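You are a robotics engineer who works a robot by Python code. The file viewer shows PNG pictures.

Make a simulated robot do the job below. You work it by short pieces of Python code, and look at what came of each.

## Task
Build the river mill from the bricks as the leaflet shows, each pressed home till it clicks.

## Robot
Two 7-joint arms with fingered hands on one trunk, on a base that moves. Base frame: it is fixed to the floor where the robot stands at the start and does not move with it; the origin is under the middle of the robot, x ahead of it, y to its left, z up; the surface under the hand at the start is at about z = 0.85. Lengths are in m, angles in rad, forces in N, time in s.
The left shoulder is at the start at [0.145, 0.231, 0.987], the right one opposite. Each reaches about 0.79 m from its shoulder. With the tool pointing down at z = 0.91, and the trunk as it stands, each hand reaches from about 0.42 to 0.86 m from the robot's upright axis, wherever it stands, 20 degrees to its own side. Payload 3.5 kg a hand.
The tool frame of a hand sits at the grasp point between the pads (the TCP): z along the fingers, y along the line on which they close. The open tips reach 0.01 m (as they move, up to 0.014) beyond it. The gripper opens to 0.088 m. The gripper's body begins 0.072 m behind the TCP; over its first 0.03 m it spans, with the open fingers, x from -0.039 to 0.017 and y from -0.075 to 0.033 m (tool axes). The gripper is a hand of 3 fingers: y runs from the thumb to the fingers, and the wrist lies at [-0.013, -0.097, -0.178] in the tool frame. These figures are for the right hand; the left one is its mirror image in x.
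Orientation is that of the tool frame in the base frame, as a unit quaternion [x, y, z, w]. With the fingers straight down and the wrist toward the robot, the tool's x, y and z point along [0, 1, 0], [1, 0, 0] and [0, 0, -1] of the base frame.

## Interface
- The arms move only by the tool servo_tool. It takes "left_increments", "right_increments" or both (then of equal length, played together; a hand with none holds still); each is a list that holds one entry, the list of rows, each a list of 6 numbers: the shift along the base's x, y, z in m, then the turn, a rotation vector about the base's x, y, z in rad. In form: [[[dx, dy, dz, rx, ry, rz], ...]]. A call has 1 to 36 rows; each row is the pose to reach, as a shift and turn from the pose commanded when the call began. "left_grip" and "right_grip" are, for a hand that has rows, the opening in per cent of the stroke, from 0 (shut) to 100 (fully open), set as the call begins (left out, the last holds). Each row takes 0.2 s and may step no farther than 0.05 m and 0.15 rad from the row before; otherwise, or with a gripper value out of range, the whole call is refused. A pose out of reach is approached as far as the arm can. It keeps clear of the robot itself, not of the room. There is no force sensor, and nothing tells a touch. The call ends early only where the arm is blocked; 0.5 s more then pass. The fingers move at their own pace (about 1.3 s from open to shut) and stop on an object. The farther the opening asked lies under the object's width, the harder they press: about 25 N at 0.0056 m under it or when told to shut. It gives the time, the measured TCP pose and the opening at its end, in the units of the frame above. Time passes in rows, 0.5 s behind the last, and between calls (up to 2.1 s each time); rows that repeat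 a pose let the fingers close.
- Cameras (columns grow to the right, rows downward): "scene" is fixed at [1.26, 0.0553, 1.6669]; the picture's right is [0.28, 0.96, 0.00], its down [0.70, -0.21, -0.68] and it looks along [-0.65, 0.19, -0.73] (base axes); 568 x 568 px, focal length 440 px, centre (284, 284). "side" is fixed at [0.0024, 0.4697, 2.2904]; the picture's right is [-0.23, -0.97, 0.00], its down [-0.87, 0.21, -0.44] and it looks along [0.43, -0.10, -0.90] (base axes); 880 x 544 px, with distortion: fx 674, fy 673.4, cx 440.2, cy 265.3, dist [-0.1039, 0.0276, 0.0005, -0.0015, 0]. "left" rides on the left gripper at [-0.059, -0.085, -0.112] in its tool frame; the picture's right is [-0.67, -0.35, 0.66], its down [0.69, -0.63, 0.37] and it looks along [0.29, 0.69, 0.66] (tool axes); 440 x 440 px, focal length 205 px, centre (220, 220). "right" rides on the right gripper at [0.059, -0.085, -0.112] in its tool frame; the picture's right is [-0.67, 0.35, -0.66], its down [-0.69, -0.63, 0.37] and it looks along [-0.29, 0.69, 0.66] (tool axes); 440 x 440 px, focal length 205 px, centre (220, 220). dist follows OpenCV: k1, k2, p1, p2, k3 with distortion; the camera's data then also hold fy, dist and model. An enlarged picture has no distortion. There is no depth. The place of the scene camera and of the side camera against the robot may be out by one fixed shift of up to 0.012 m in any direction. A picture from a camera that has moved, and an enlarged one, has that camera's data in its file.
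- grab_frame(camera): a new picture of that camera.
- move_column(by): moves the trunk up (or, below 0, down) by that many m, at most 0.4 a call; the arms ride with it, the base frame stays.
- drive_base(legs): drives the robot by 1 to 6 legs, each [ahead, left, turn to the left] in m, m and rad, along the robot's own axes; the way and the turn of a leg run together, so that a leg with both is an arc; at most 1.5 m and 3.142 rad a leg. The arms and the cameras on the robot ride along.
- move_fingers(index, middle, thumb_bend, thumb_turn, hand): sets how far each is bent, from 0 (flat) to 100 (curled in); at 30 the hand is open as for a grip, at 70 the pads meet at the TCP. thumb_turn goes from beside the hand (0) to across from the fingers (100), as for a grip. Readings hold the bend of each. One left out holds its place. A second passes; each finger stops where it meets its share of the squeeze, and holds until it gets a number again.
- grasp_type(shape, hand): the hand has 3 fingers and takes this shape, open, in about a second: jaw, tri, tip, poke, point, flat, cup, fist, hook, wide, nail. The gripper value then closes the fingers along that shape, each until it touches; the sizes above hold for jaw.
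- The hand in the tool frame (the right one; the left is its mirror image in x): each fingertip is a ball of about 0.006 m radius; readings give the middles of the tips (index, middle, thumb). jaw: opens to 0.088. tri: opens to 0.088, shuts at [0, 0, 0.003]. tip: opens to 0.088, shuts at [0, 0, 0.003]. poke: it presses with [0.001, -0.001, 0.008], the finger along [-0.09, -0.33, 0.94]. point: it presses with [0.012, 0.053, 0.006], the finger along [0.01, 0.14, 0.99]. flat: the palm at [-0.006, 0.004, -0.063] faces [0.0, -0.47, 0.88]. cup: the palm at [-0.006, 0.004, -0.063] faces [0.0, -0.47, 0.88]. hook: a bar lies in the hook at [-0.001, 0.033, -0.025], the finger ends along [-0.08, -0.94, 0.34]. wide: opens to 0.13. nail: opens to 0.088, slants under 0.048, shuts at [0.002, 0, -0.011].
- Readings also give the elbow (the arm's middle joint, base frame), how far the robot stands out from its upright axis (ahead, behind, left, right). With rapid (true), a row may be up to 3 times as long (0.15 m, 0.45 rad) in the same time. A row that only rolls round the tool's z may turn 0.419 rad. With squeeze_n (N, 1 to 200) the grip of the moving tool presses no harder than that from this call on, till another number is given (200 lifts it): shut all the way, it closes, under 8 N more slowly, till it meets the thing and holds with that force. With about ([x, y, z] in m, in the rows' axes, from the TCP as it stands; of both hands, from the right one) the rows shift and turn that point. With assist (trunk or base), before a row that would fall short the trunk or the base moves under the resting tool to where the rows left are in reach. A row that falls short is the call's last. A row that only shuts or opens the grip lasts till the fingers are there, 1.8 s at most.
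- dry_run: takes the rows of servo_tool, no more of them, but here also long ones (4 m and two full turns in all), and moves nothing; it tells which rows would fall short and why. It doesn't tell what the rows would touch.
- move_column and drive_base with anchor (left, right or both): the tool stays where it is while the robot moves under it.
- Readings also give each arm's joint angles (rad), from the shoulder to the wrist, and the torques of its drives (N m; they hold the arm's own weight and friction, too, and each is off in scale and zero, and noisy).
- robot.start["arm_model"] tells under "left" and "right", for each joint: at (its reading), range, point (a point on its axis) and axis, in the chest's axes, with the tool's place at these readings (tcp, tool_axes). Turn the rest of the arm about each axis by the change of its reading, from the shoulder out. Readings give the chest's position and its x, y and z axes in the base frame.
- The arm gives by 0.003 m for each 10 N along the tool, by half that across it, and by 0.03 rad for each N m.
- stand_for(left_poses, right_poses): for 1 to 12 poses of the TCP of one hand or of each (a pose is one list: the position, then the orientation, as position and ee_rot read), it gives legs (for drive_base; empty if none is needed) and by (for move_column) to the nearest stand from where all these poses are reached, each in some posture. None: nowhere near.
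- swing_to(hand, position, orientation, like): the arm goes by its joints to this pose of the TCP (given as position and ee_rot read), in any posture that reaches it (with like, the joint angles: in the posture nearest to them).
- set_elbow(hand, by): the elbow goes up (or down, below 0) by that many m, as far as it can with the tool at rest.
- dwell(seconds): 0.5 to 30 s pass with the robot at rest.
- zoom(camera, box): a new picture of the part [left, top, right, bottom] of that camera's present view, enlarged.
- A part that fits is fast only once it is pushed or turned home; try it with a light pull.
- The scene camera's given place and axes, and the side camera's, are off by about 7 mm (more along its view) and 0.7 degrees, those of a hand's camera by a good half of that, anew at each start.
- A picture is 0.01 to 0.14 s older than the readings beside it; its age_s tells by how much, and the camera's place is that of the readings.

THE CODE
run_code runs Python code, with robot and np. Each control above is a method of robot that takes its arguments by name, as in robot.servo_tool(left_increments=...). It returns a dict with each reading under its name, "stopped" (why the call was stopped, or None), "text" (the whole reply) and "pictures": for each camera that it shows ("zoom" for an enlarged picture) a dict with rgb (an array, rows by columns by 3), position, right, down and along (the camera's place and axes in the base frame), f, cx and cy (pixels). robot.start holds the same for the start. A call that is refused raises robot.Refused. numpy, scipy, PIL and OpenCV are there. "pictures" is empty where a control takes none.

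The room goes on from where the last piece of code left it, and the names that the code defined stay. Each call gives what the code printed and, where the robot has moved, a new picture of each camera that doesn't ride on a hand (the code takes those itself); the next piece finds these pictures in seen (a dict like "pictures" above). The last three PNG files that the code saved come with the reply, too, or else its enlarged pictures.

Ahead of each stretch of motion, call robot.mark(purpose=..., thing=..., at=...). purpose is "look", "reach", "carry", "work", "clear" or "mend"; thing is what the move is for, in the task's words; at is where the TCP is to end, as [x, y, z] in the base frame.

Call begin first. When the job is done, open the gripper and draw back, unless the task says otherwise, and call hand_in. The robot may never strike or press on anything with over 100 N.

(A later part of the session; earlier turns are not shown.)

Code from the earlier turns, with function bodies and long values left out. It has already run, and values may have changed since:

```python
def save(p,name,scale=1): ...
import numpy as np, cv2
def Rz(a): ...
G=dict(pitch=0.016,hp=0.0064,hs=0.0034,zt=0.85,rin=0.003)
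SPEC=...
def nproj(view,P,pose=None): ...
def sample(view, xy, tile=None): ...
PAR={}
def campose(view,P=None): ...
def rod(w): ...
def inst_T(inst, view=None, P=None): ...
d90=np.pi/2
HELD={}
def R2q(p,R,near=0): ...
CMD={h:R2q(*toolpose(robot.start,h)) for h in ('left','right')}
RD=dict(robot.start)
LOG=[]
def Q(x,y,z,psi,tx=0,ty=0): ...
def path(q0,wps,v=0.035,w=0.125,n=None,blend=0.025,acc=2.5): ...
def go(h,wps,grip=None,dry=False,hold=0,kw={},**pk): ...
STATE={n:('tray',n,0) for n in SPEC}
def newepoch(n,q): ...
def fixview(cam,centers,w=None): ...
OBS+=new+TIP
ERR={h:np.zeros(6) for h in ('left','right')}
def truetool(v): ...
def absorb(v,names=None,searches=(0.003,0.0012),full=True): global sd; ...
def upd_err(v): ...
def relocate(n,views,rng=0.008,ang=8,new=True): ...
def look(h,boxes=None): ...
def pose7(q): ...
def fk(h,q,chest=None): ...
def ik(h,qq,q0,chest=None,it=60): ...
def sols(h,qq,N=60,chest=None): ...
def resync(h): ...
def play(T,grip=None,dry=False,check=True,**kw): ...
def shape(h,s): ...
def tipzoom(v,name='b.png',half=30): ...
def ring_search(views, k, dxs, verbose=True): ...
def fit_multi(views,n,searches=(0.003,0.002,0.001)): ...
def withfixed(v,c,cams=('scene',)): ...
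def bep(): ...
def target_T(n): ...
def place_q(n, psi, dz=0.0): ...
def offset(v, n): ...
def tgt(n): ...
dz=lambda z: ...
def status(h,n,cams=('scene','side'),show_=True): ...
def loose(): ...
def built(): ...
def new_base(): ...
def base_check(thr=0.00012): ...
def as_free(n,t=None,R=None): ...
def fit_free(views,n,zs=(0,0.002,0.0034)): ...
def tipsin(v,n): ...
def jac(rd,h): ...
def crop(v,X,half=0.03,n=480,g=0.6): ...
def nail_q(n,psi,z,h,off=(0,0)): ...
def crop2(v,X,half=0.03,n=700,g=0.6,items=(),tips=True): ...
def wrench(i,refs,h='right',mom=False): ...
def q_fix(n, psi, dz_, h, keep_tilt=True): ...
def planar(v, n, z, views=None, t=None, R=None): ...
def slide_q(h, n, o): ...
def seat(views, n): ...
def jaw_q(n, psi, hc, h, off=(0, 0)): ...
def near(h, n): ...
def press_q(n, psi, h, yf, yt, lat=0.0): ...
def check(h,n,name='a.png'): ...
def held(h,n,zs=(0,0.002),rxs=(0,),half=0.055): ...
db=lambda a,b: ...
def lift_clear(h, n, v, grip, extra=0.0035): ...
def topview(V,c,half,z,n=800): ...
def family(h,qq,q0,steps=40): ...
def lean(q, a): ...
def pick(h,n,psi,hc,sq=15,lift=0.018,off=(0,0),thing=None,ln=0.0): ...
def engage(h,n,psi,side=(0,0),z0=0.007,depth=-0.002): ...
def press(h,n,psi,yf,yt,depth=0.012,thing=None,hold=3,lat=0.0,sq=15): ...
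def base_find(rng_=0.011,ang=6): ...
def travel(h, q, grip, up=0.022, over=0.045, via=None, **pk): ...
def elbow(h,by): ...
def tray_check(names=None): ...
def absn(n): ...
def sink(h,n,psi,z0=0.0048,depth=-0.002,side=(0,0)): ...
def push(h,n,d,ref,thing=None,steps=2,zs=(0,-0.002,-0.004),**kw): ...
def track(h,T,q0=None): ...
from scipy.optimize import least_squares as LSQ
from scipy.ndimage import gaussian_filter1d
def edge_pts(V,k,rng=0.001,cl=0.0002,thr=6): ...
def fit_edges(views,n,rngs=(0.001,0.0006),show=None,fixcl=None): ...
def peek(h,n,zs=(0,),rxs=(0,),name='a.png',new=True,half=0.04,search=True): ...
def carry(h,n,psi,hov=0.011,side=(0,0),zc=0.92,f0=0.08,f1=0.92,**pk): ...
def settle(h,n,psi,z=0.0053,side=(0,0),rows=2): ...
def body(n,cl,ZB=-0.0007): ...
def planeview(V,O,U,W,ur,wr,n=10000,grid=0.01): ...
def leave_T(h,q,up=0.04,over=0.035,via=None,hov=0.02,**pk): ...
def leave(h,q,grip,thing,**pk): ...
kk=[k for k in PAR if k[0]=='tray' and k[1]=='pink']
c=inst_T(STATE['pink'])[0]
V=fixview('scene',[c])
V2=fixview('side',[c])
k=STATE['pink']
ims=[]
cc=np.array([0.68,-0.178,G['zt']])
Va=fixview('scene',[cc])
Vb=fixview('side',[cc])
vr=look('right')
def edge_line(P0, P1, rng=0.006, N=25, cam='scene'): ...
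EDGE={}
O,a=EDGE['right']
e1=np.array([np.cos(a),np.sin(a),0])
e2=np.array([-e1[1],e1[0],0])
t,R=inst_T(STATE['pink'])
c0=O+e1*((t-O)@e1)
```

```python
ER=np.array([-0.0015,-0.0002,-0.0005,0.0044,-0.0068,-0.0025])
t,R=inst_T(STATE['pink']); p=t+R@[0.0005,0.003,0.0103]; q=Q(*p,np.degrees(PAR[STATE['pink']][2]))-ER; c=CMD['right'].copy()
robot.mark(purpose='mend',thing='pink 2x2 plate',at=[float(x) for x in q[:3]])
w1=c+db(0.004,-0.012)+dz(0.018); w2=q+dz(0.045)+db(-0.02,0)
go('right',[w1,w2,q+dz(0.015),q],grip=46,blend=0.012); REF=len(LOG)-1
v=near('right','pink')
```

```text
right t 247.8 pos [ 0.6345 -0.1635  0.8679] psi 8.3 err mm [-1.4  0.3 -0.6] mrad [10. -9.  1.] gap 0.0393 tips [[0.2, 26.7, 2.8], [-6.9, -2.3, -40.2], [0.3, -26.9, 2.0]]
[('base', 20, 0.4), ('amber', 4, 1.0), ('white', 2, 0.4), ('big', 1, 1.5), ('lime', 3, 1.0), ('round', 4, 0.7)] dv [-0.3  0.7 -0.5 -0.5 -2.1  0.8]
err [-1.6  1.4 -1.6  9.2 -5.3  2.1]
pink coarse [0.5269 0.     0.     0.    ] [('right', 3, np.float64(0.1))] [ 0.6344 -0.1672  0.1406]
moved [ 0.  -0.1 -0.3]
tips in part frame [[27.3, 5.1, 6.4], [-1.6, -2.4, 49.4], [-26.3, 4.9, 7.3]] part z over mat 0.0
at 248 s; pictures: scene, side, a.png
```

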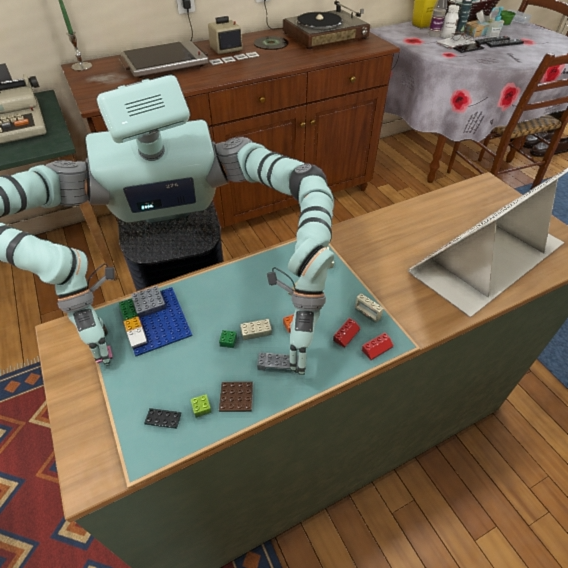

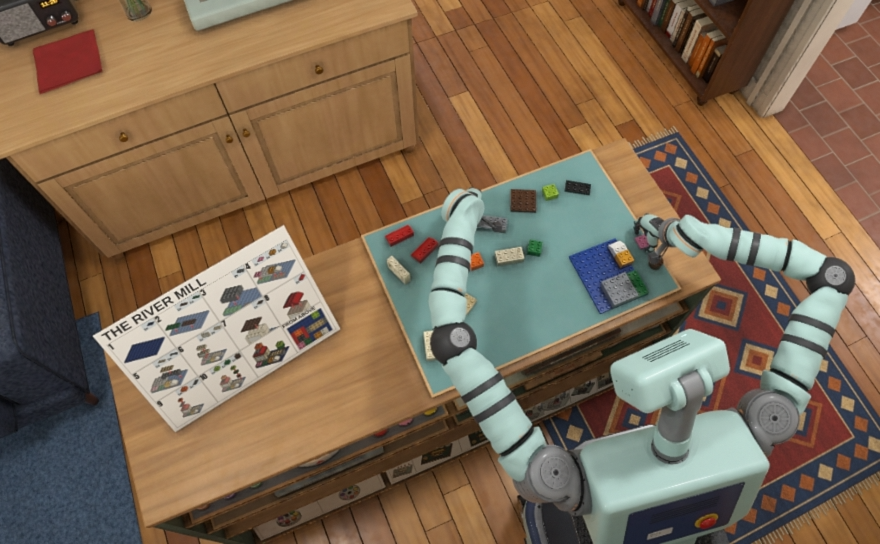

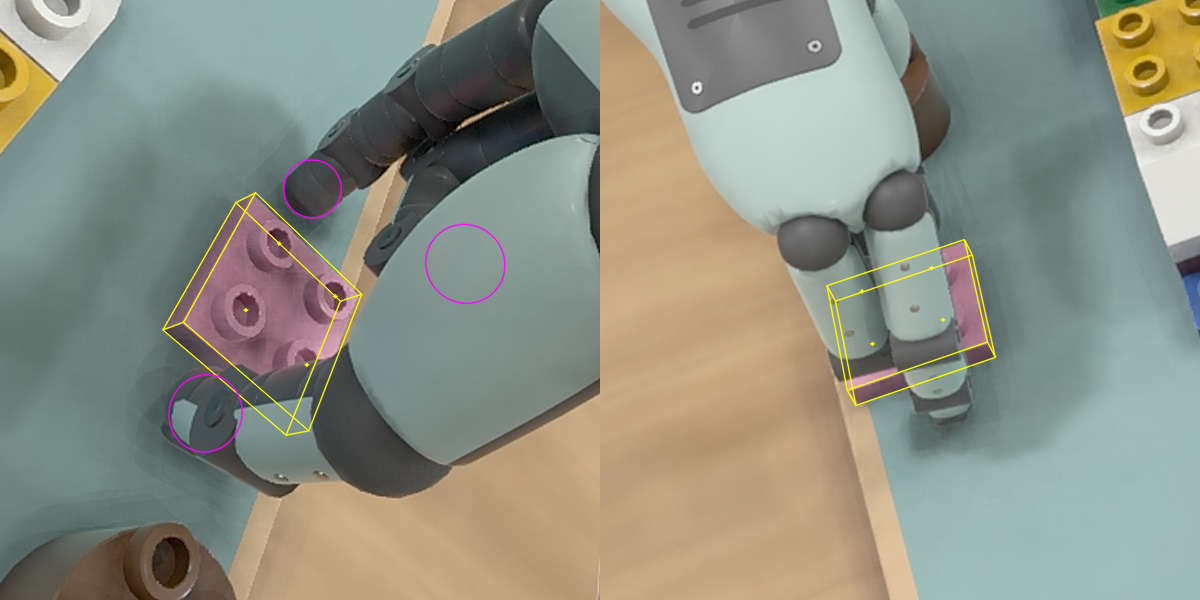

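```python
c=CMD['right'].copy(); q=c+dz(0.0003)
play({'right':np.array([q])},{'right':0},squeeze_n=3)
t,R=inst_T(STATE['pink']); da=a-PAR[STATE['pink']][2]; d=(t-O)@e2-0.0038
q2=q.copy(); q2[:3]+=-e2*d+(Rz(da)-np.eye(3))@(R@[0,0.005,0]); q2[5]+=da
go('right',[q2],n=4)
v=look('right'); absorb(v,absn('pink'),full=False); upd_err(v); k=newepoch('pink',PAR[STATE['pink']]+np.r_[(-e2*d)[:2],da]); V=fixview('scene',[inst_T(k)[0]]); relocate('pink',[v,V],0.008,10,new=False)
t,R=inst_T(STATE['pink']); print('inside by',(t-O)@e2); tipsin(v,'pink')
save(np.hstack([crop2(v,t+[0,0,0.006],0.045,600,items=[k]),crop2(V,t+[0,0,0.006],0.055,600,items=[k])]),'a.png')
```

```text
right t 249.1 pos [ 0.6364 -0.1637  0.8697] psi 8.3 err mm [0.5 0.1 0.9] mrad [10. -9.  1.] gap 0.0283 tips [[-0.2, 19.1, 2.9], [-6.7, -3.0, -42.8], [0.0, -19.5, 1.5]]
right t 250.2 pos [ 0.6387 -0.1788  0.8699] psi 10.3 err mm [0.  0.9 1.1] mrad [ 9. -8. -7.] gap 0.0258 tips [[0.5, 18.1, 3.4], [-7.4, -3.0, -43.9], [1.1, -19.3, 2.2]]
[('base', 12, 0.3), ('amber', 4, 1.0), ('white', 2, 0.5), ('lime', 4, 1.0), ('round', 4, 0.8)] dv [0.  0.6 0.8 0.1 0.1 0.1]
pink coarse [ 4.182e-01  6.000e-04 -3.000e-04 -6.980e-02] [('right', 2, np.float64(0.3))] [ 0.6381 -0.1834  0.1408]
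inside by 0.0033515941944185224
tips in part frame [[17.8, 6.0, 8.7], [-3.1, -2.9, 55.9], [-19.6, 5.1, 9.7]] part z over mat 0.0
at 250 s; pictures: scene, side, a.png
```

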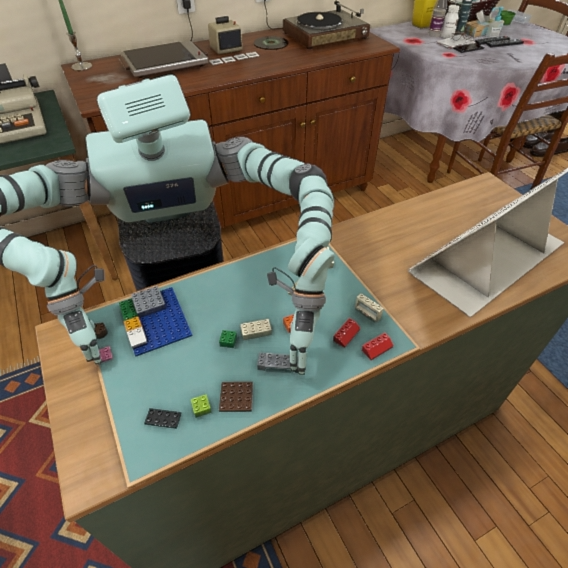

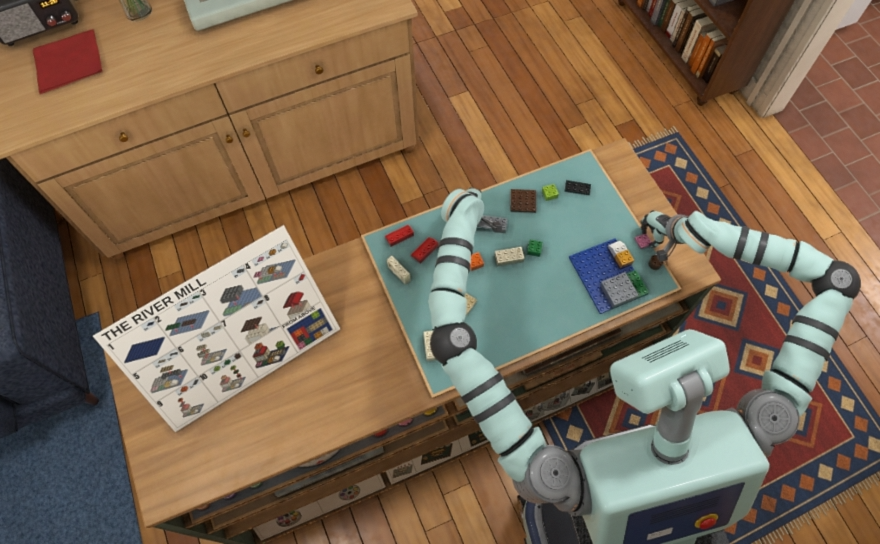

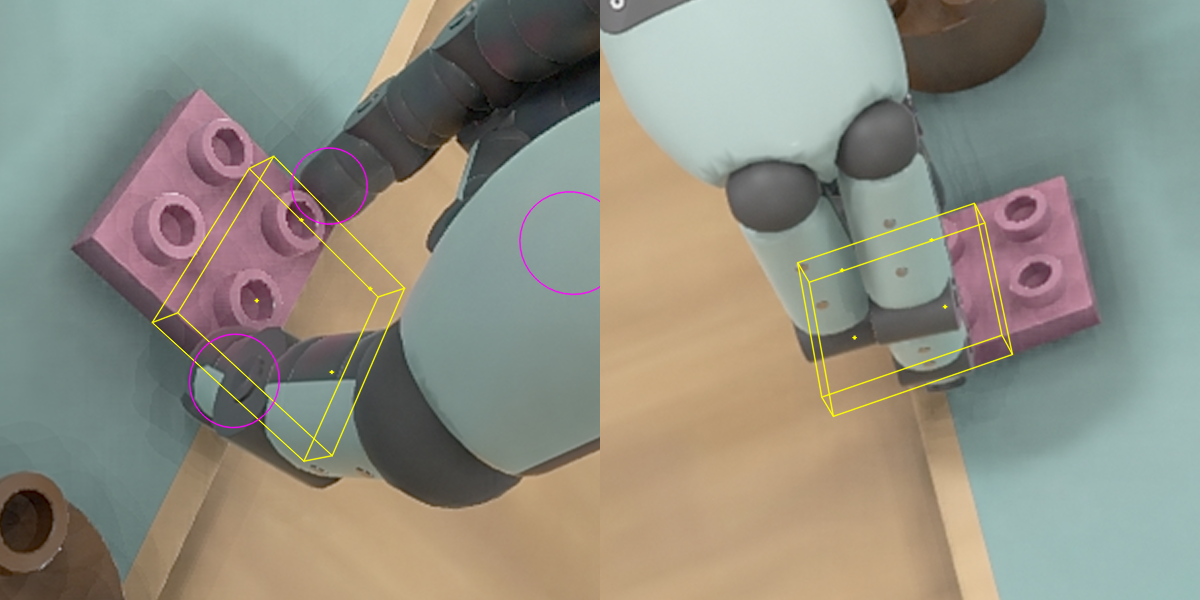

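```python
print(wrench(len(LOG)-2,[REF],'right'),wrench(len(LOG)-1,[REF],'right'))
kk=[k for k in PAR if k[0]=='tray' and k[1]=='pink']; print([(k,PAR[k].round(4)) for k in kk])
OBS[:]=[o for o in OBS if o['inst']!=kk[-1]]
k=newepoch('pink',PAR[kk[-2]]); relocate('pink',[v,V],0.004,6,new=False); t,R=inst_T(STATE['pink']); print('inside by',(t-O)@e2); tipsin(v,'pink')
print(RD['right_bend'], RD['text'])
save(np.hstack([crop2(v,t+[0,-0.01,0.006],0.032,800,items=[k]),crop(v,t+[0,-0.01,0.006],0.032,800)]),'a.png')
```

```text
(array([0.8, 1.4, 0.4]), array([ 1.7, -0.2, -1.1,  0.1,  0.1, -0.3, -0.9])) (array([ 3. ,  1.3, -1.6]), array([ 0.2,  1.9, -0.7,  0.8,  0.2, -1. , -0.9]))
[(('tray', 'pink', 0), array([ 0.6357, -0.1632,  0.1594])), (('tray', 'pink', 1), array([ 0.6354, -0.1631,  0.1597])), (('tray', 'pink', 2), array([ 0.6354, -0.1631,  0.1573])), (('tray', 'pink', 4), array([ 0.6344, -0.1671,  0.1409])), (('tray', 'pink', 5), array([ 0.6344, -0.1672,  0.1406])), (('tray', 'pink', 6), array([ 0.6381, -0.1834,  0.1408]))]
pink coarse [ 1.0106e+00  1.2000e-03 -6.0000e-04  0.0000e+00] [('right', 4, np.float64(0.4)), ('scene', 2, np.float64(0.5))] [ 0.6358 -0.1675  0.145 ]
inside by 0.01937423014263781
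tips in part frame [[17.9, -10.1, 8.7], [-3.1, -18.9, 55.9], [-19.5, -10.8, 9.7]] part z over mat 0.0
[59.0, 96.0, 58.0, 100.0] t: 250.2
left_position: [0.7802, 0.224, 0.8967]
left_ee_rot: [0.829, 0.559, -0.002, -0.001]
left_finger_gap: 0.0416
left_shape: jaw
left_bend: [51.0, 51.0, 52.0, 100.0]
left_fingertips: [[-0.0049, 0.0269, 0.003], [0.0093, 0.0272, 0.0026], [-0.0002, -0.0281, 0.0022]]
left_joint angles: [2.1, 0.942, -1.576, 0.902, 2.164, -1.143, 0.33]
left_joint torques: [14.48, 2.99, 5.97, -1.35, 0.05, 0.24, 0.09]
left_elbow: [0.4164, 0.3443, 1.0575]
right_position: [0.6387, -0.1788, 0.8699]
right_ee_rot: [0.641, 0.768, 0.002, -0.001]
right_finger_gap: 0.0258
right_shape: tip
right_bend: [59.0, 96.0, 58.0, 100.0]
right_fingertips: [[0.0005, 0.0181, 0.0034], [-0.0074, -0.003, -0.0439], [0.0011, -0.0193, 0.0022]]
right_joint angles: [2.204, 1.328, -1.712, 1.854, -2.065, 1.096, -2.477]
right_joint torques: [9.51, 1.21, 4.49, -2.55, -0.24, 0.38, 0.03]
right_elbow: [0.3447, -0.4323, 1.088]
right joints allow a turn about the tool's z of: [2.793, -0.349]
trunk travel left (down, up): [-0.075, 0.379]
robot x, y, heading: [0.0014, 0.0013, -0.001]
stands out: [0.838, 0.244, 0.427, 0.493]
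chest position: [0.0878, 0.0138, 0.9788]
chest axes: [[0.9265, -0.005, -0.3763], [-0.0001, 0.9999, -0.0136], [0.3764, 0.0126, 0.9264]]
at 250 s; pictures: a.png
```

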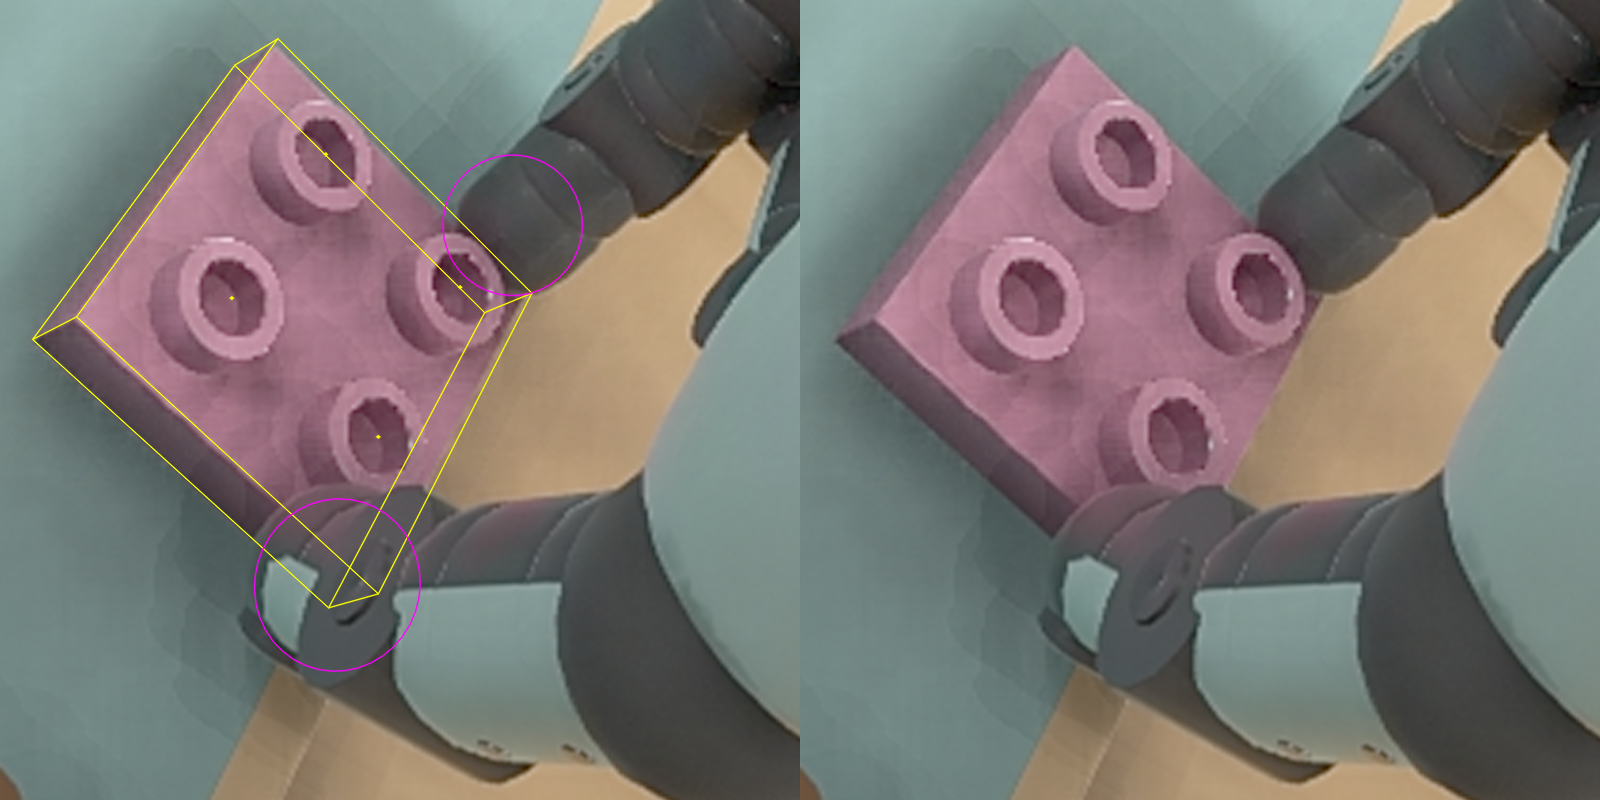

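```python
t,R=inst_T(STATE['pink']); c=CMD['right'].copy(); e2v=np.r_[e2,0,0,0]
q=c+e2v*0.0385+dz(-0.0003)
play({'right':np.array([c,c+e2v*0.008,c+e2v*0.024,c+e2v*0.035,q])},{'right':46})
play({'right':np.array([q])},{'right':10})
v=near('right','pink'); print(((truetool(v)[0]-O)@e2),(truetool(v)[0][2]-G['zt']))
```

```text
right t 252.3 pos [ 0.6324 -0.1432  0.8685] psi 10.3 err mm [ 0.8 -1.3 -0. ] mrad [ 7. -7. -7.] gap 0.0405 tips [[0.3, 26.7, 2.5], [-7.1, -2.9, -40.9], [0.3, -27.1, 2.5]]
right t 253.9 pos [ 0.6324 -0.1429  0.869 ] psi 10.3 err mm [ 0.8 -1.   0.5] mrad [ 7. -7. -7.] gap 0.0109 tips [[0.7, 8.1, 2.5], [-8.2, -3.2, -39.9], [0.3, -11.7, 2.3]]
[('base', 26, 0.5), ('gplate', 4, 0.7), ('gray1', 1, 1.7), ('amber', 4, 0.9), ('white', 2, 0.5), ('big', 3, 0.9), ('lime', 2, 1.2), ('round', 4, 0.6)] dv [ 0.3  1.1  0.9 -1.9 -0.7  0.1]
err [-1.4 -0.2 -0.2  7.5 -7.3 -7.4]
pink coarse [ 0.4373  0.      0.     -0.0175] [('scene', 2, np.float64(0.1))] [ 0.6356 -0.1675  0.1443]
moved [-0.1 -0.  -0.7]
tips in part frame [[6.3, 26.9, 8.1], [-4.7, 17.5, 50.5], [-13.4, 25.8, 8.3]] part z over mat 0.0
0.04537033580952305 0.010606458326310464
at 254 s; pictures: scene, side, a.png
```

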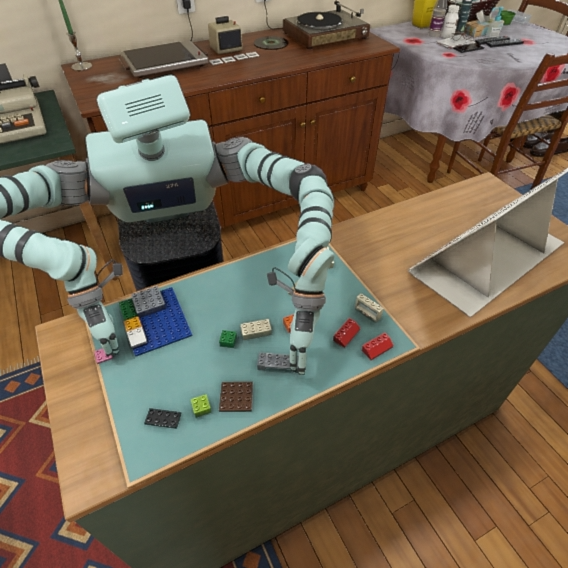

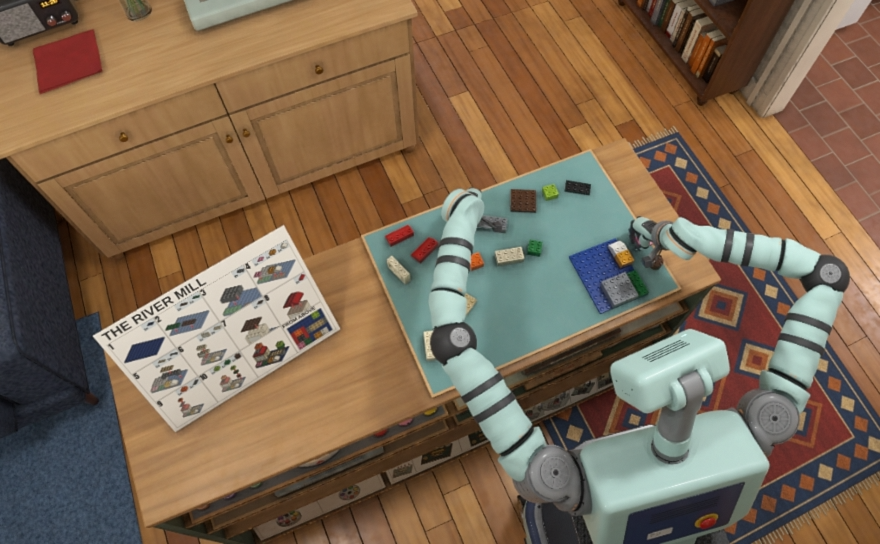

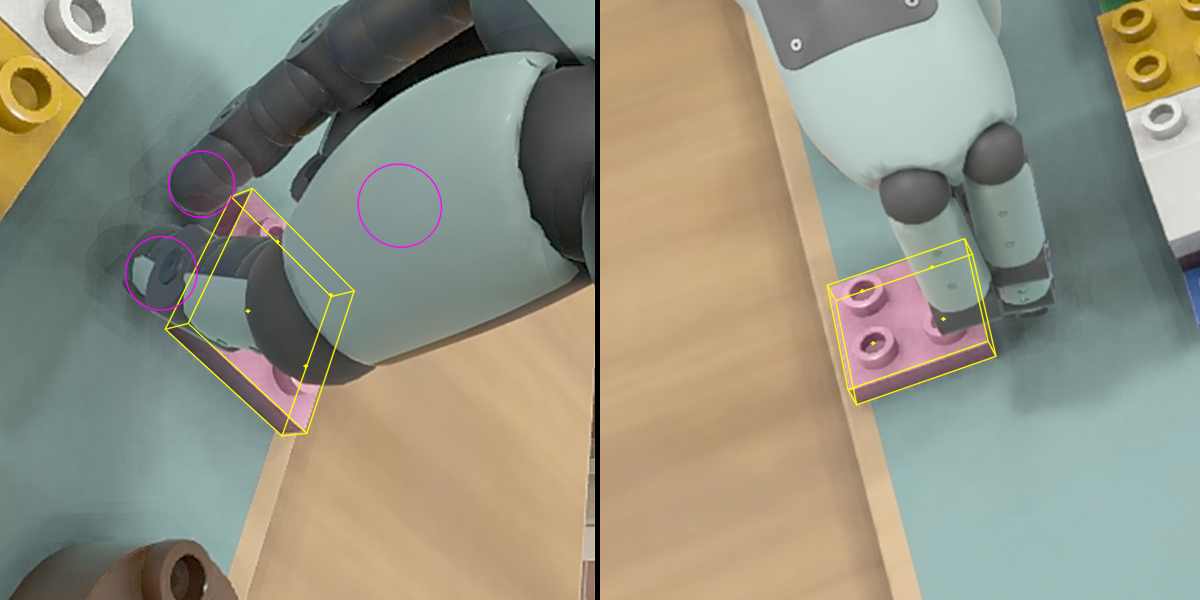

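```python
c=CMD['right'].copy(); e1v=np.r_[e1,0,0,0]
q=c+e1v*0.003-e2v*0.0195+dz(-0.0012)
play({'right':np.array([c+e1v*0.003-e2v*0.003+dz(-0.0012)]+[c+e1v*0.003-e2v*d+dz(-0.0012) for d in (0.008,0.014,0.018,0.0195)])})
v=look('right'); absorb(v,absn('pink'),full=False); upd_err(v); k=newepoch('pink',PAR[STATE['pink']]+np.r_[(-e2*0.015)[:2],0.04]); V=fixview('scene',[inst_T(k)[0]]); V2=fixview('side',[inst_T(k)[0]]); relocate('pink',[v,V,V2],0.006,10,new=False)
t,R=inst_T(STATE['pink']); print('inside by',(t-O)@e2); tipsin(v,'pink')
save(np.hstack([crop2(v,t+[0,0,0.006],0.045,600,items=[k]),crop2(V,t+[0,0,0.006],0.055,600,items=[k])]),'a.png')
```

```text
right t 255.4 pos [ 0.6375 -0.1616  0.8686] psi 10.3 err mm [-0.6 -1.1  1.3] mrad [ 7. -7. -7.] gap 0.0103 tips [[1.3, 7.8, 2.0], [-6.7, -2.2, -41.5], [-0.4, -8.8, 1.7]]
[('base', 21, 0.3), ('amber', 4, 0.9), ('white', 2, 0.6), ('big', 3, 1.0), ('lime', 3, 0.8), ('round', 4, 0.9)] dv [-0.4  1.1 -0.2 -1.7 -0.9 -0.6]
pink coarse [4.155e-01 3.900e-03 3.000e-04 5.240e-02] [('scene', 2, np.float64(0.1))] [ 0.6421 -0.1813  0.2542]
inside by 0.004688223505093732
tips in part frame [[7.5, 21.9, 7.2], [-3.1, 14.5, 50.7], [-9.2, 21.4, 7.5]] part z over mat 0.0
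at 255 s; pictures: scene, side, a.png
```

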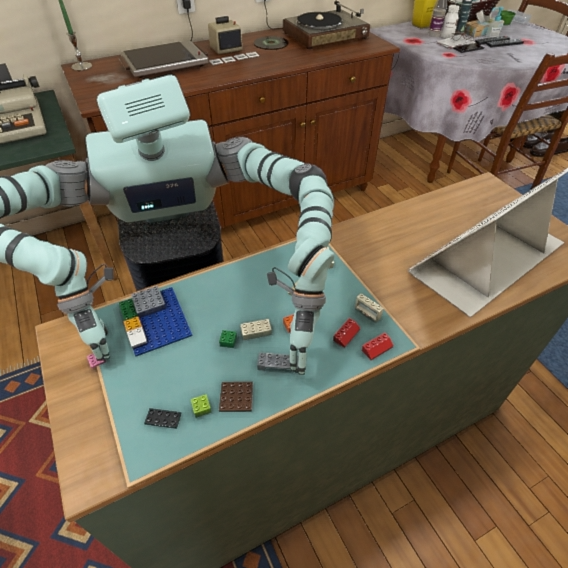

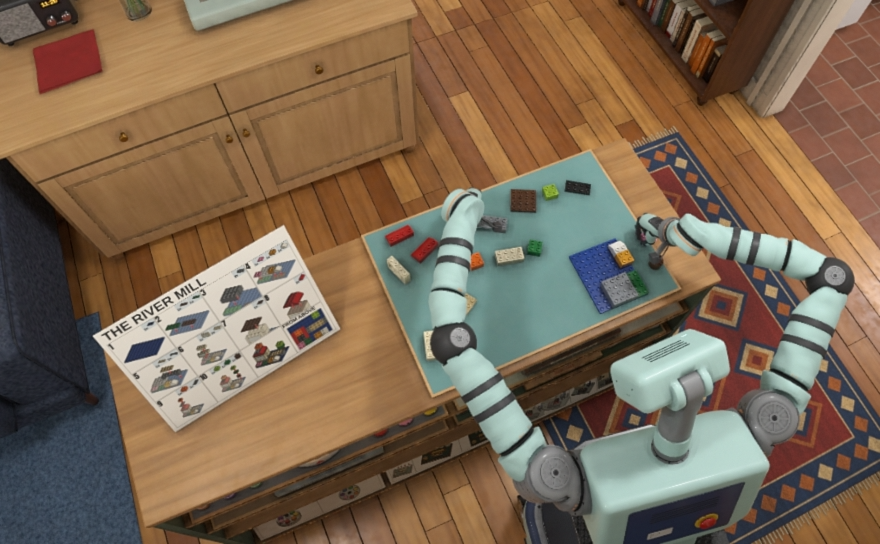

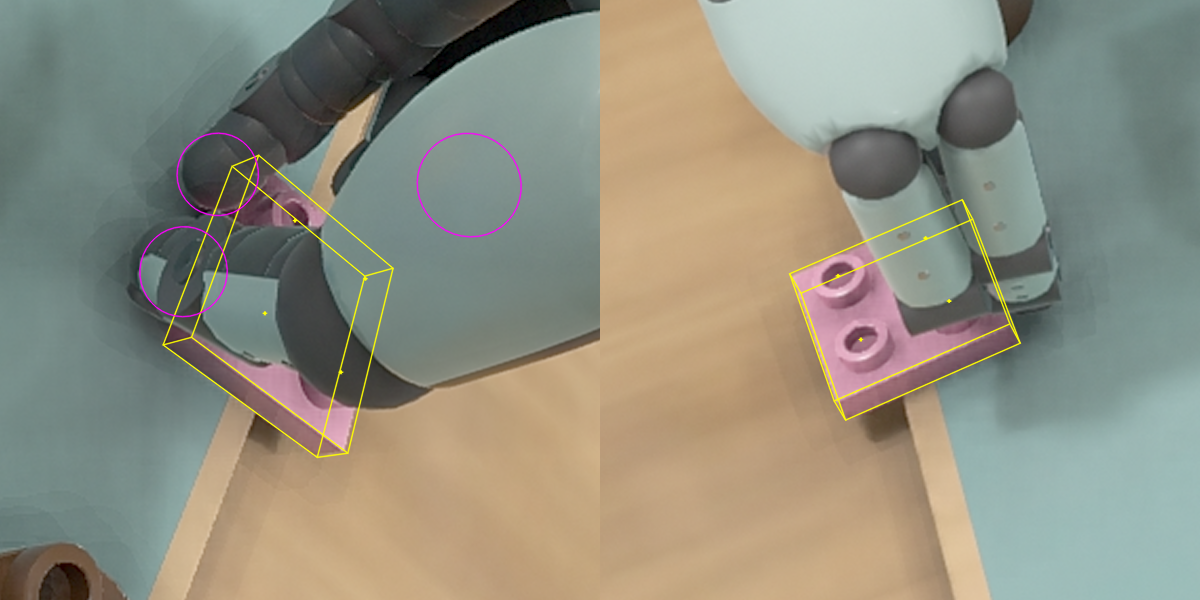

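```python
t,R=inst_T(STATE['pink']); c=CMD['right'].copy(); ER=ERR['right'].copy(); print(ER.round(4))
q=Q(*(t+R@[0.0003,-0.0105,0.0061]),np.degrees(0.228))-ER; Ry=np.r_[R[:,1],0,0,0]
robot.mark(purpose='reach',thing='pink 2x2 plate',at=[float(x) for x in q[:3]])
s=q+Ry*0.0345; s[2]=c[2]+0.001; e=q.copy(); e[2]=c[2]+0.0005
T=[s,s,s+(e-s)*0.2,s+(e-s)*0.6,s+(e-s)*0.93,e+dz(-0.001),q]; REF=len(LOG)-1
play({'right':np.array(T)},{'right':46}); print('force',wrench(len(LOG)-1,[REF],'right')[0])
v=near('right','pink'); tp,tR=truetool(v); print('tips from edge',((tp+v['tips']@tR.T-O)@e2*1e3).round(1))
```

```text
[-0.0017 -0.0004 -0.0004  0.0078 -0.007  -0.0075]
right t 257.2 pos [ 0.6462 -0.1922  0.866 ] psi 13.1 err mm [-0.5 -1.2  1.8] mrad [12. -8. -7.] gap 0.0392 tips [[0.4, 26.2, 3.6], [-7.0, -3.2, -40.2], [0.2, -26.9, 2.8]]
force [-0.4  0.3  0.2]
[('base', 8, 0.3), ('amber', 4, 1.1), ('white', 2, 0.5), ('lime', 4, 0.9), ('round', 4, 1.0)] dv [ 0.3  0.2 -0.3 -0.4 -1.  -1.7]
err [-1.4 -0.8 -1.   8.9 -5.4 -6.7]
pink coarse [ 1.0085e+00  0.0000e+00 -3.0000e-04  0.0000e+00] [('right', 4, np.float64(0.3)), ('scene', 2, np.float64(1.0))] [ 0.6422 -0.1814  0.2564]
moved [ 0.2 -0.2  2.2]
tips in part frame [[26.6, -11.1, 1.9], [-3.0, -17.7, 45.8], [-26.5, -9.8, 2.8]] part z over mat 0.0
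tips from edge [ -4.7 -13.4  -7.2]
at 257 s; pictures: scene, side, a.png
```

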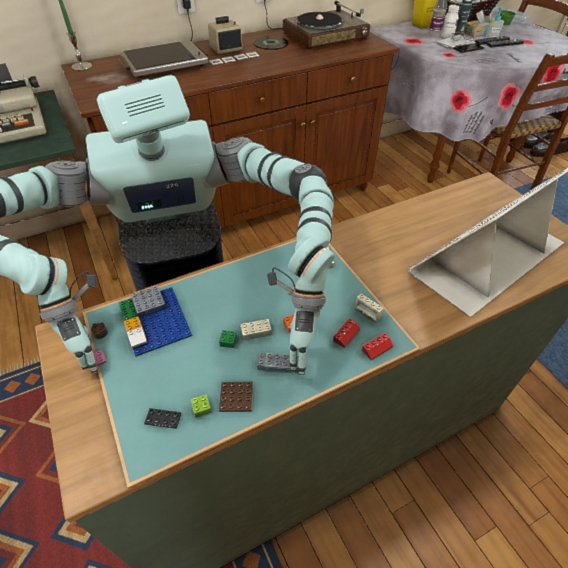

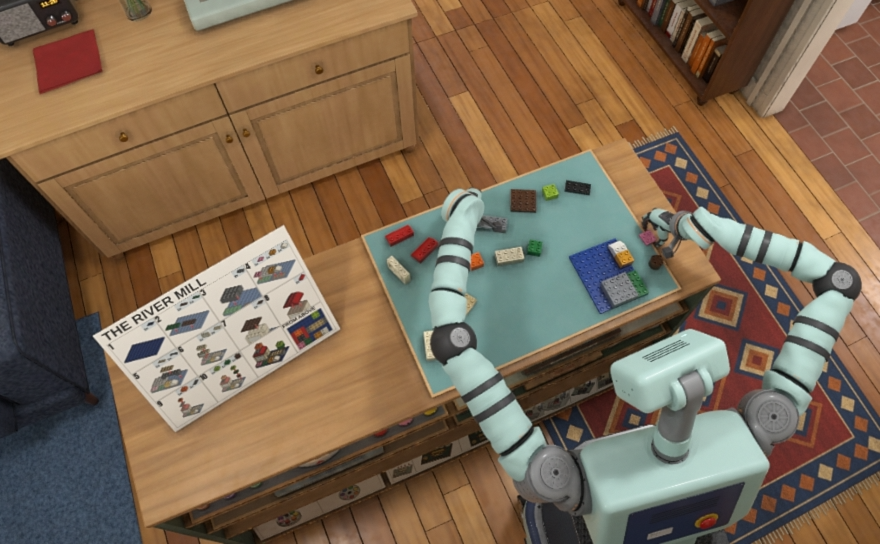

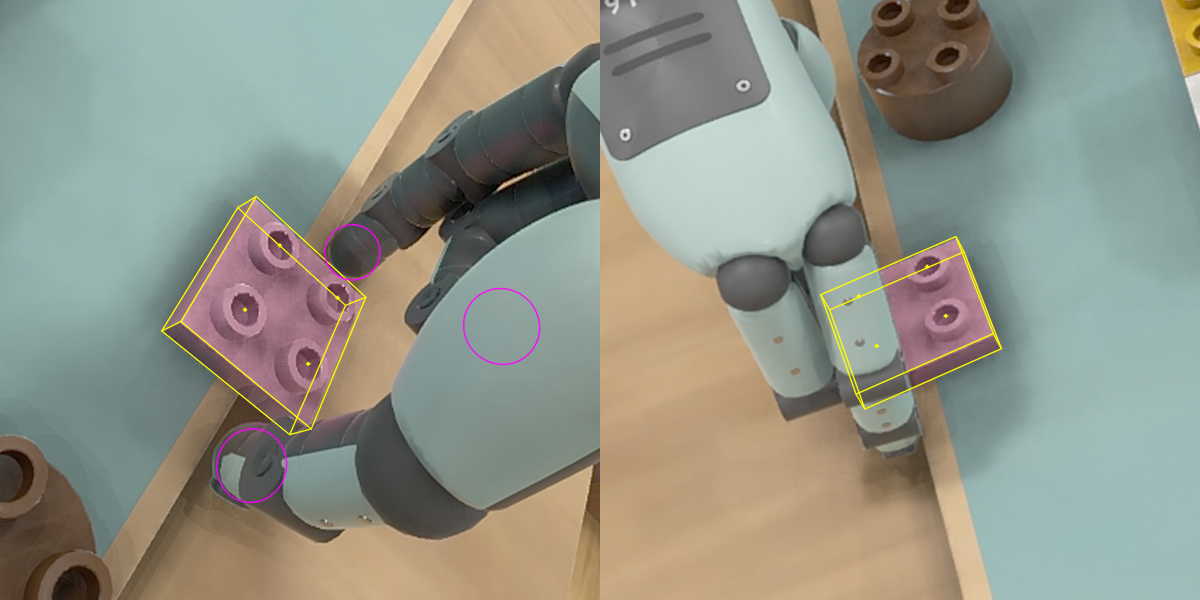

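```python
c=CMD['right'].copy(); q=c+dz(0.0006)
play({'right':np.array([q])},{'right':0},squeeze_n=6)
v=peek('right','pink',half=0.04)
robot.mark(purpose='carry',thing='pink 2x2 plate',at=[float(x) for x in target_T('pink')[0]+[0,0,0.006]])
if abs(inst_T(STATE['pink'],v)[0][2]-G['zt'])<0.002:
    play({'right':np.array([q+dz(0.004)+e2v*0.001,q+dz(0.010)+e2v*0.006,q+dz(0.013)+e2v*0.014])})
    v=peek('right','pink',zs=(0,0.002,0.005,0.013),rxs=(0,),new=False,half=0.045,name='b.png'); upd_err(v)
```

```text
right t 258.5 pos [ 0.6462 -0.1921  0.8663] psi 13.1 err mm [-0.5 -1.1  1.5] mrad [12. -8. -7.] gap 0.0249 tips [[-0.1, 19.7, 4.0], [-7.0, -2.9, -43.4], [-0.4, -19.0, 2.8]]
[('base', 8, 0.4), ('amber', 4, 0.4), ('white', 2, 0.9), ('black', 1, 2.4), ('lime', 4, 0.6)] dv [ 0.3  0.2 -0.4  0.1 -0.8 -2.1]
err [-1.5 -0.7 -1.3  9.4 -5.7 -7.2]
search [0.7556 0.0021 0.     0.    ] [0 0 0 0 0 0]
pink in hand [('right', 4, 0.7), ('scene', 2, 0.5)] t [11.12  1.04  5.31] rot deg [ 1.06  1.37 -0.22] sd [0.07 0.08 0.07] [0.35 0.4  0.21]
pink edges [56, 40] inl 93/115 shift [ 0.01  0.03 -0.01 -0.55  0.33 -1.06] sd [0.04 0.05 0.05 3.45 4.2  2.78] cl 0.20
tips in part frame [[18.2, -11.8, 1.9], [-5.4, -16.9, 49.0], [-20.5, -10.8, 2.4]] part z over mat 0.5
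right t 259.5 pos [ 0.6447 -0.1771  0.8788] psi 13.1 err mm [0.5 0.1 1. ] mrad [12. -8. -7.] gap 0.027 tips [[0.0, 20.1, 3.3], [-7.7, -2.8, -48.8], [-0.6, -20.2, 2.6]]
[('base', 13, 0.5), ('amber', 4, 0.3), ('white', 2, 0.8), ('big', 2, 0.3), ('lime', 4, 0.4)] dv [-1.2  2.2  0.9 -0.5 -2.4  0.2]
err [-1.   0.1 -0.5  8.9 -5.8 -7.7]
search [ 9.571e-01 -6.000e-04  3.000e-04  0.000e+00] [0 0 0 0 0 0]
pink in hand [('right', 4, 0.3), ('scene', 2, 0.6)] t [10.99  0.66  5.31] rot deg [ 0.33 -0.36 -0.57] sd [0.07 0.08 0.07] [0.35 0.41 0.21]
pink edges [59, 43] inl 116/121 shift [ 0.07  0.05  0.04 -0.28  8.9  -3.26] sd [0.04 0.05 0.05 3.53 4.27 2.84] cl 0.20
tips in part frame [[18.9, -11.8, 2.2], [-4.5, -18.5, 54.2], [-21.4, -10.8, 2.7]] part z over mat 14.3
at 260 s; pictures: scene, side, a.png, b.png
```

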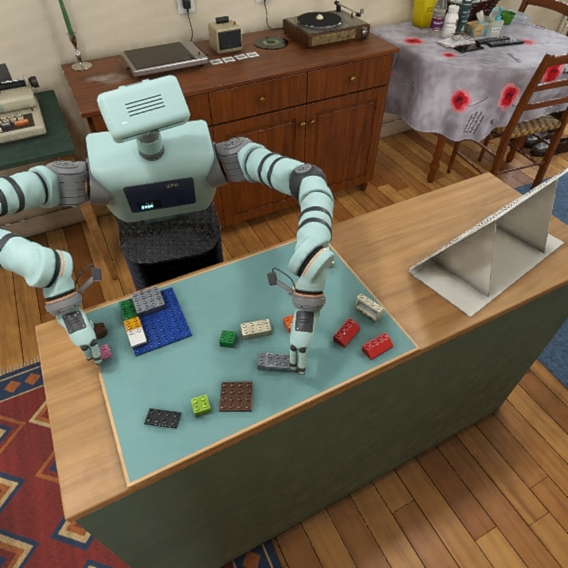

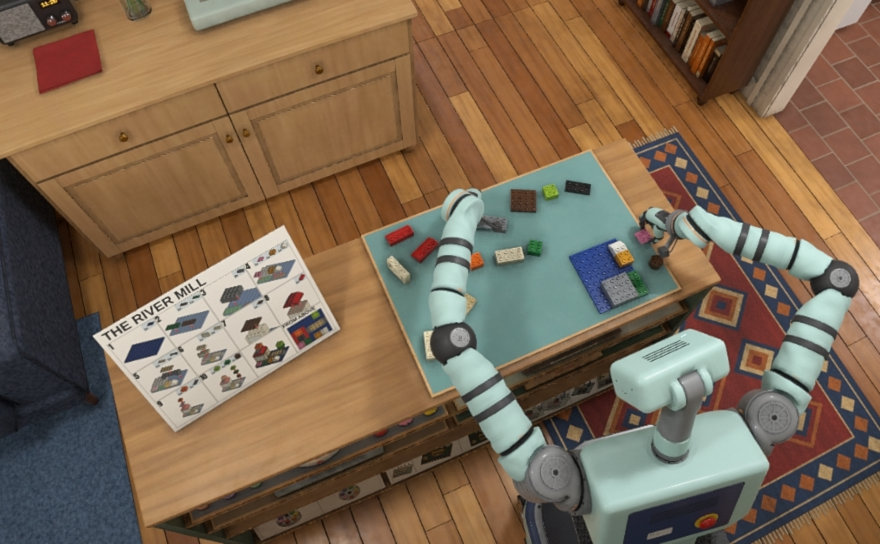

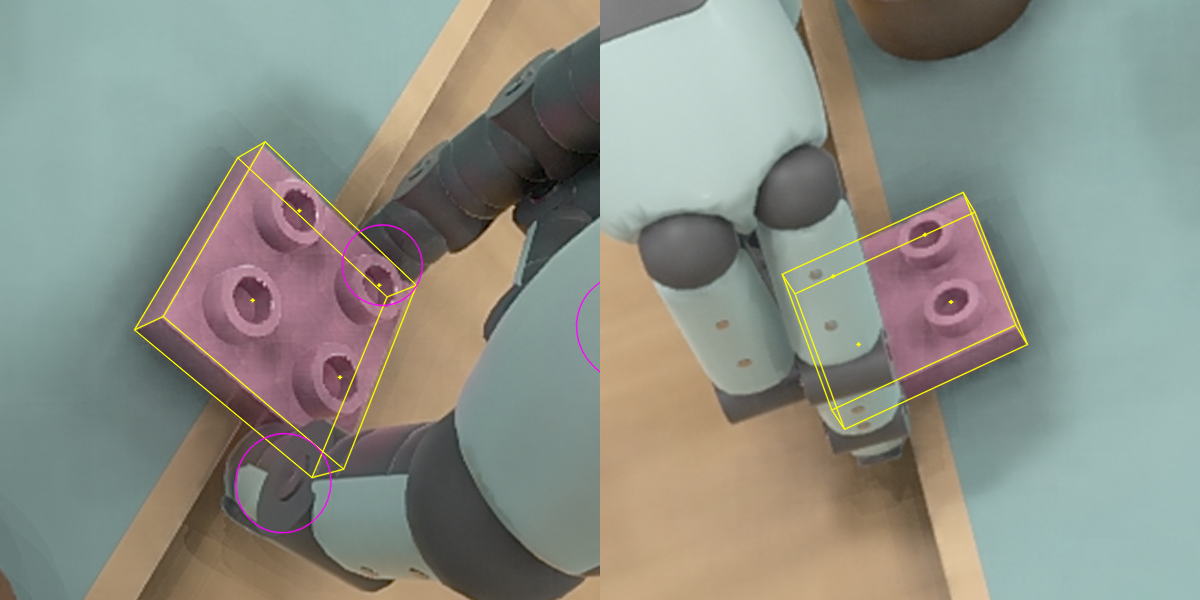

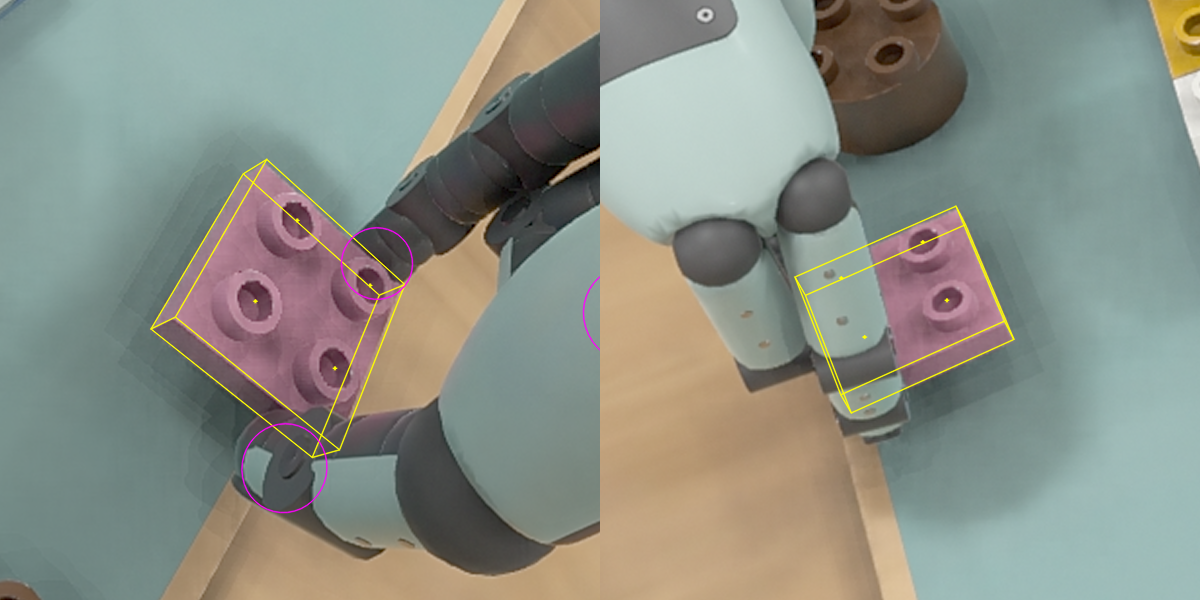

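```python
TILT={}
def place_q(n,psi,dz=0.0):
    k=STATE[n]; th=PAR[k][:3]; Rh=rod(PAR[k][3:])@HELD[k][1]; t,R=target_T(n); nx,ny,_,kind=SPEC[n]; Rb=inst_T(STATE['base'])[1]
    D=rod(Rb@np.r_[TILT.get(n,(0,0)),0])
    turns=[0] if kind=='slope' else [0,1,2,3] if nx==ny else [0,2]; best=None
    for m in turns:
        Rt=D@R@Rz(m*d90)@Rh.T; qq=R2q(t+[0,0,dz]-Rt@th,Rt,near=np.radians(psi)); e=abs(qq[5]-np.radians(psi))
        if best is None or e<best[0]: best=(e,qq,m)
    assert best[0]<0.9,best
    return best[1]
TILT['pink']=(0,-0.13)
q=place_q('pink',9,0.010)-np.array([-0.0018,-0.0001,-0.0004,0.007,-0.007,-0.008])+db(0,-0.003); c=CMD['right'].copy(); print(q.round(4))
w1=q+db(0.100,-0.035)+dz(0.008); w1[3:]=c[3:]+0.3*(q-c)[3:]; w2=q+db(0.044,-0.033)+dz(0.008); w2[3:]=c[3:]+0.7*(q-c)[3:]; w3=q+db(0.004,-0.005)+dz(0.005)
T=path(c,[w1,w2,w3,q],blend=0.01,v=0.03); tr=track('right',T); print(len(T),min(m for _,e,m,j in tr))
play({'right':T})
base_check(); v,o=held('right','pink',zs=(0,0.0015),half=0.045)
```

```text
[ 0.516  -0.1242  0.8861  0.0141 -0.1258  0.1305]
8 0.13585729868225238
right t 261.5 pos [ 0.518  -0.126   0.8857] psi 7.2 err mm [ 2.  -1.8 -0.4] mrad [ 9. -9. -4.] gap 0.027 tips [[0.0, 20.1, 3.3], [-7.7, -2.8, -48.8], [-0.6, -20.2, 2.6]]
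base moved mm [-0.   -0.01] deg -0.01 n 46 same
[('base', 36, 0.5), ('gplate', 2, 0.2), ('gray1', 8, 0.7), ('gray2', 8, 0.5), ('amber', 4, 0.8), ('white', 2, 0.4), ('cream1', 2, 2.0)] dv [ 1.1 -0.8 -0.6 -0.1  1.6 -0.1]
err [ 0.3 -0.6 -1.6  8.  -6.6 -4.4]
search [1.0926 0.     0.     0.    ] [0 0 0 0 0 0]
pink in hand [('right', 4, 0.6), ('scene', 2, 0.6)] t [11.05  0.52  5.24] rot deg [ 0.54 -0.44 -0.58] sd [0.07 0.09 0.07] [0.34 0.41 0.22]
pink edges [59, 41] inl 112/119 shift [ 0.06  0.08  0.05 -2.32  9.   -2.95] sd [0.04 0.05 0.05 3.41 4.51 2.65] cl 0.20
tips in part frame [[19.0, -11.9, 2.1], [-4.5, -18.7, 54.1], [-21.3, -10.8, 2.6]] part z over mat 21.7
pink off home: mm [ 1.83 -3.72  8.9 ] yaw 0.21 lean deg [-7.32  0.01]
at 262 s; pictures: scene, side, a.png
```

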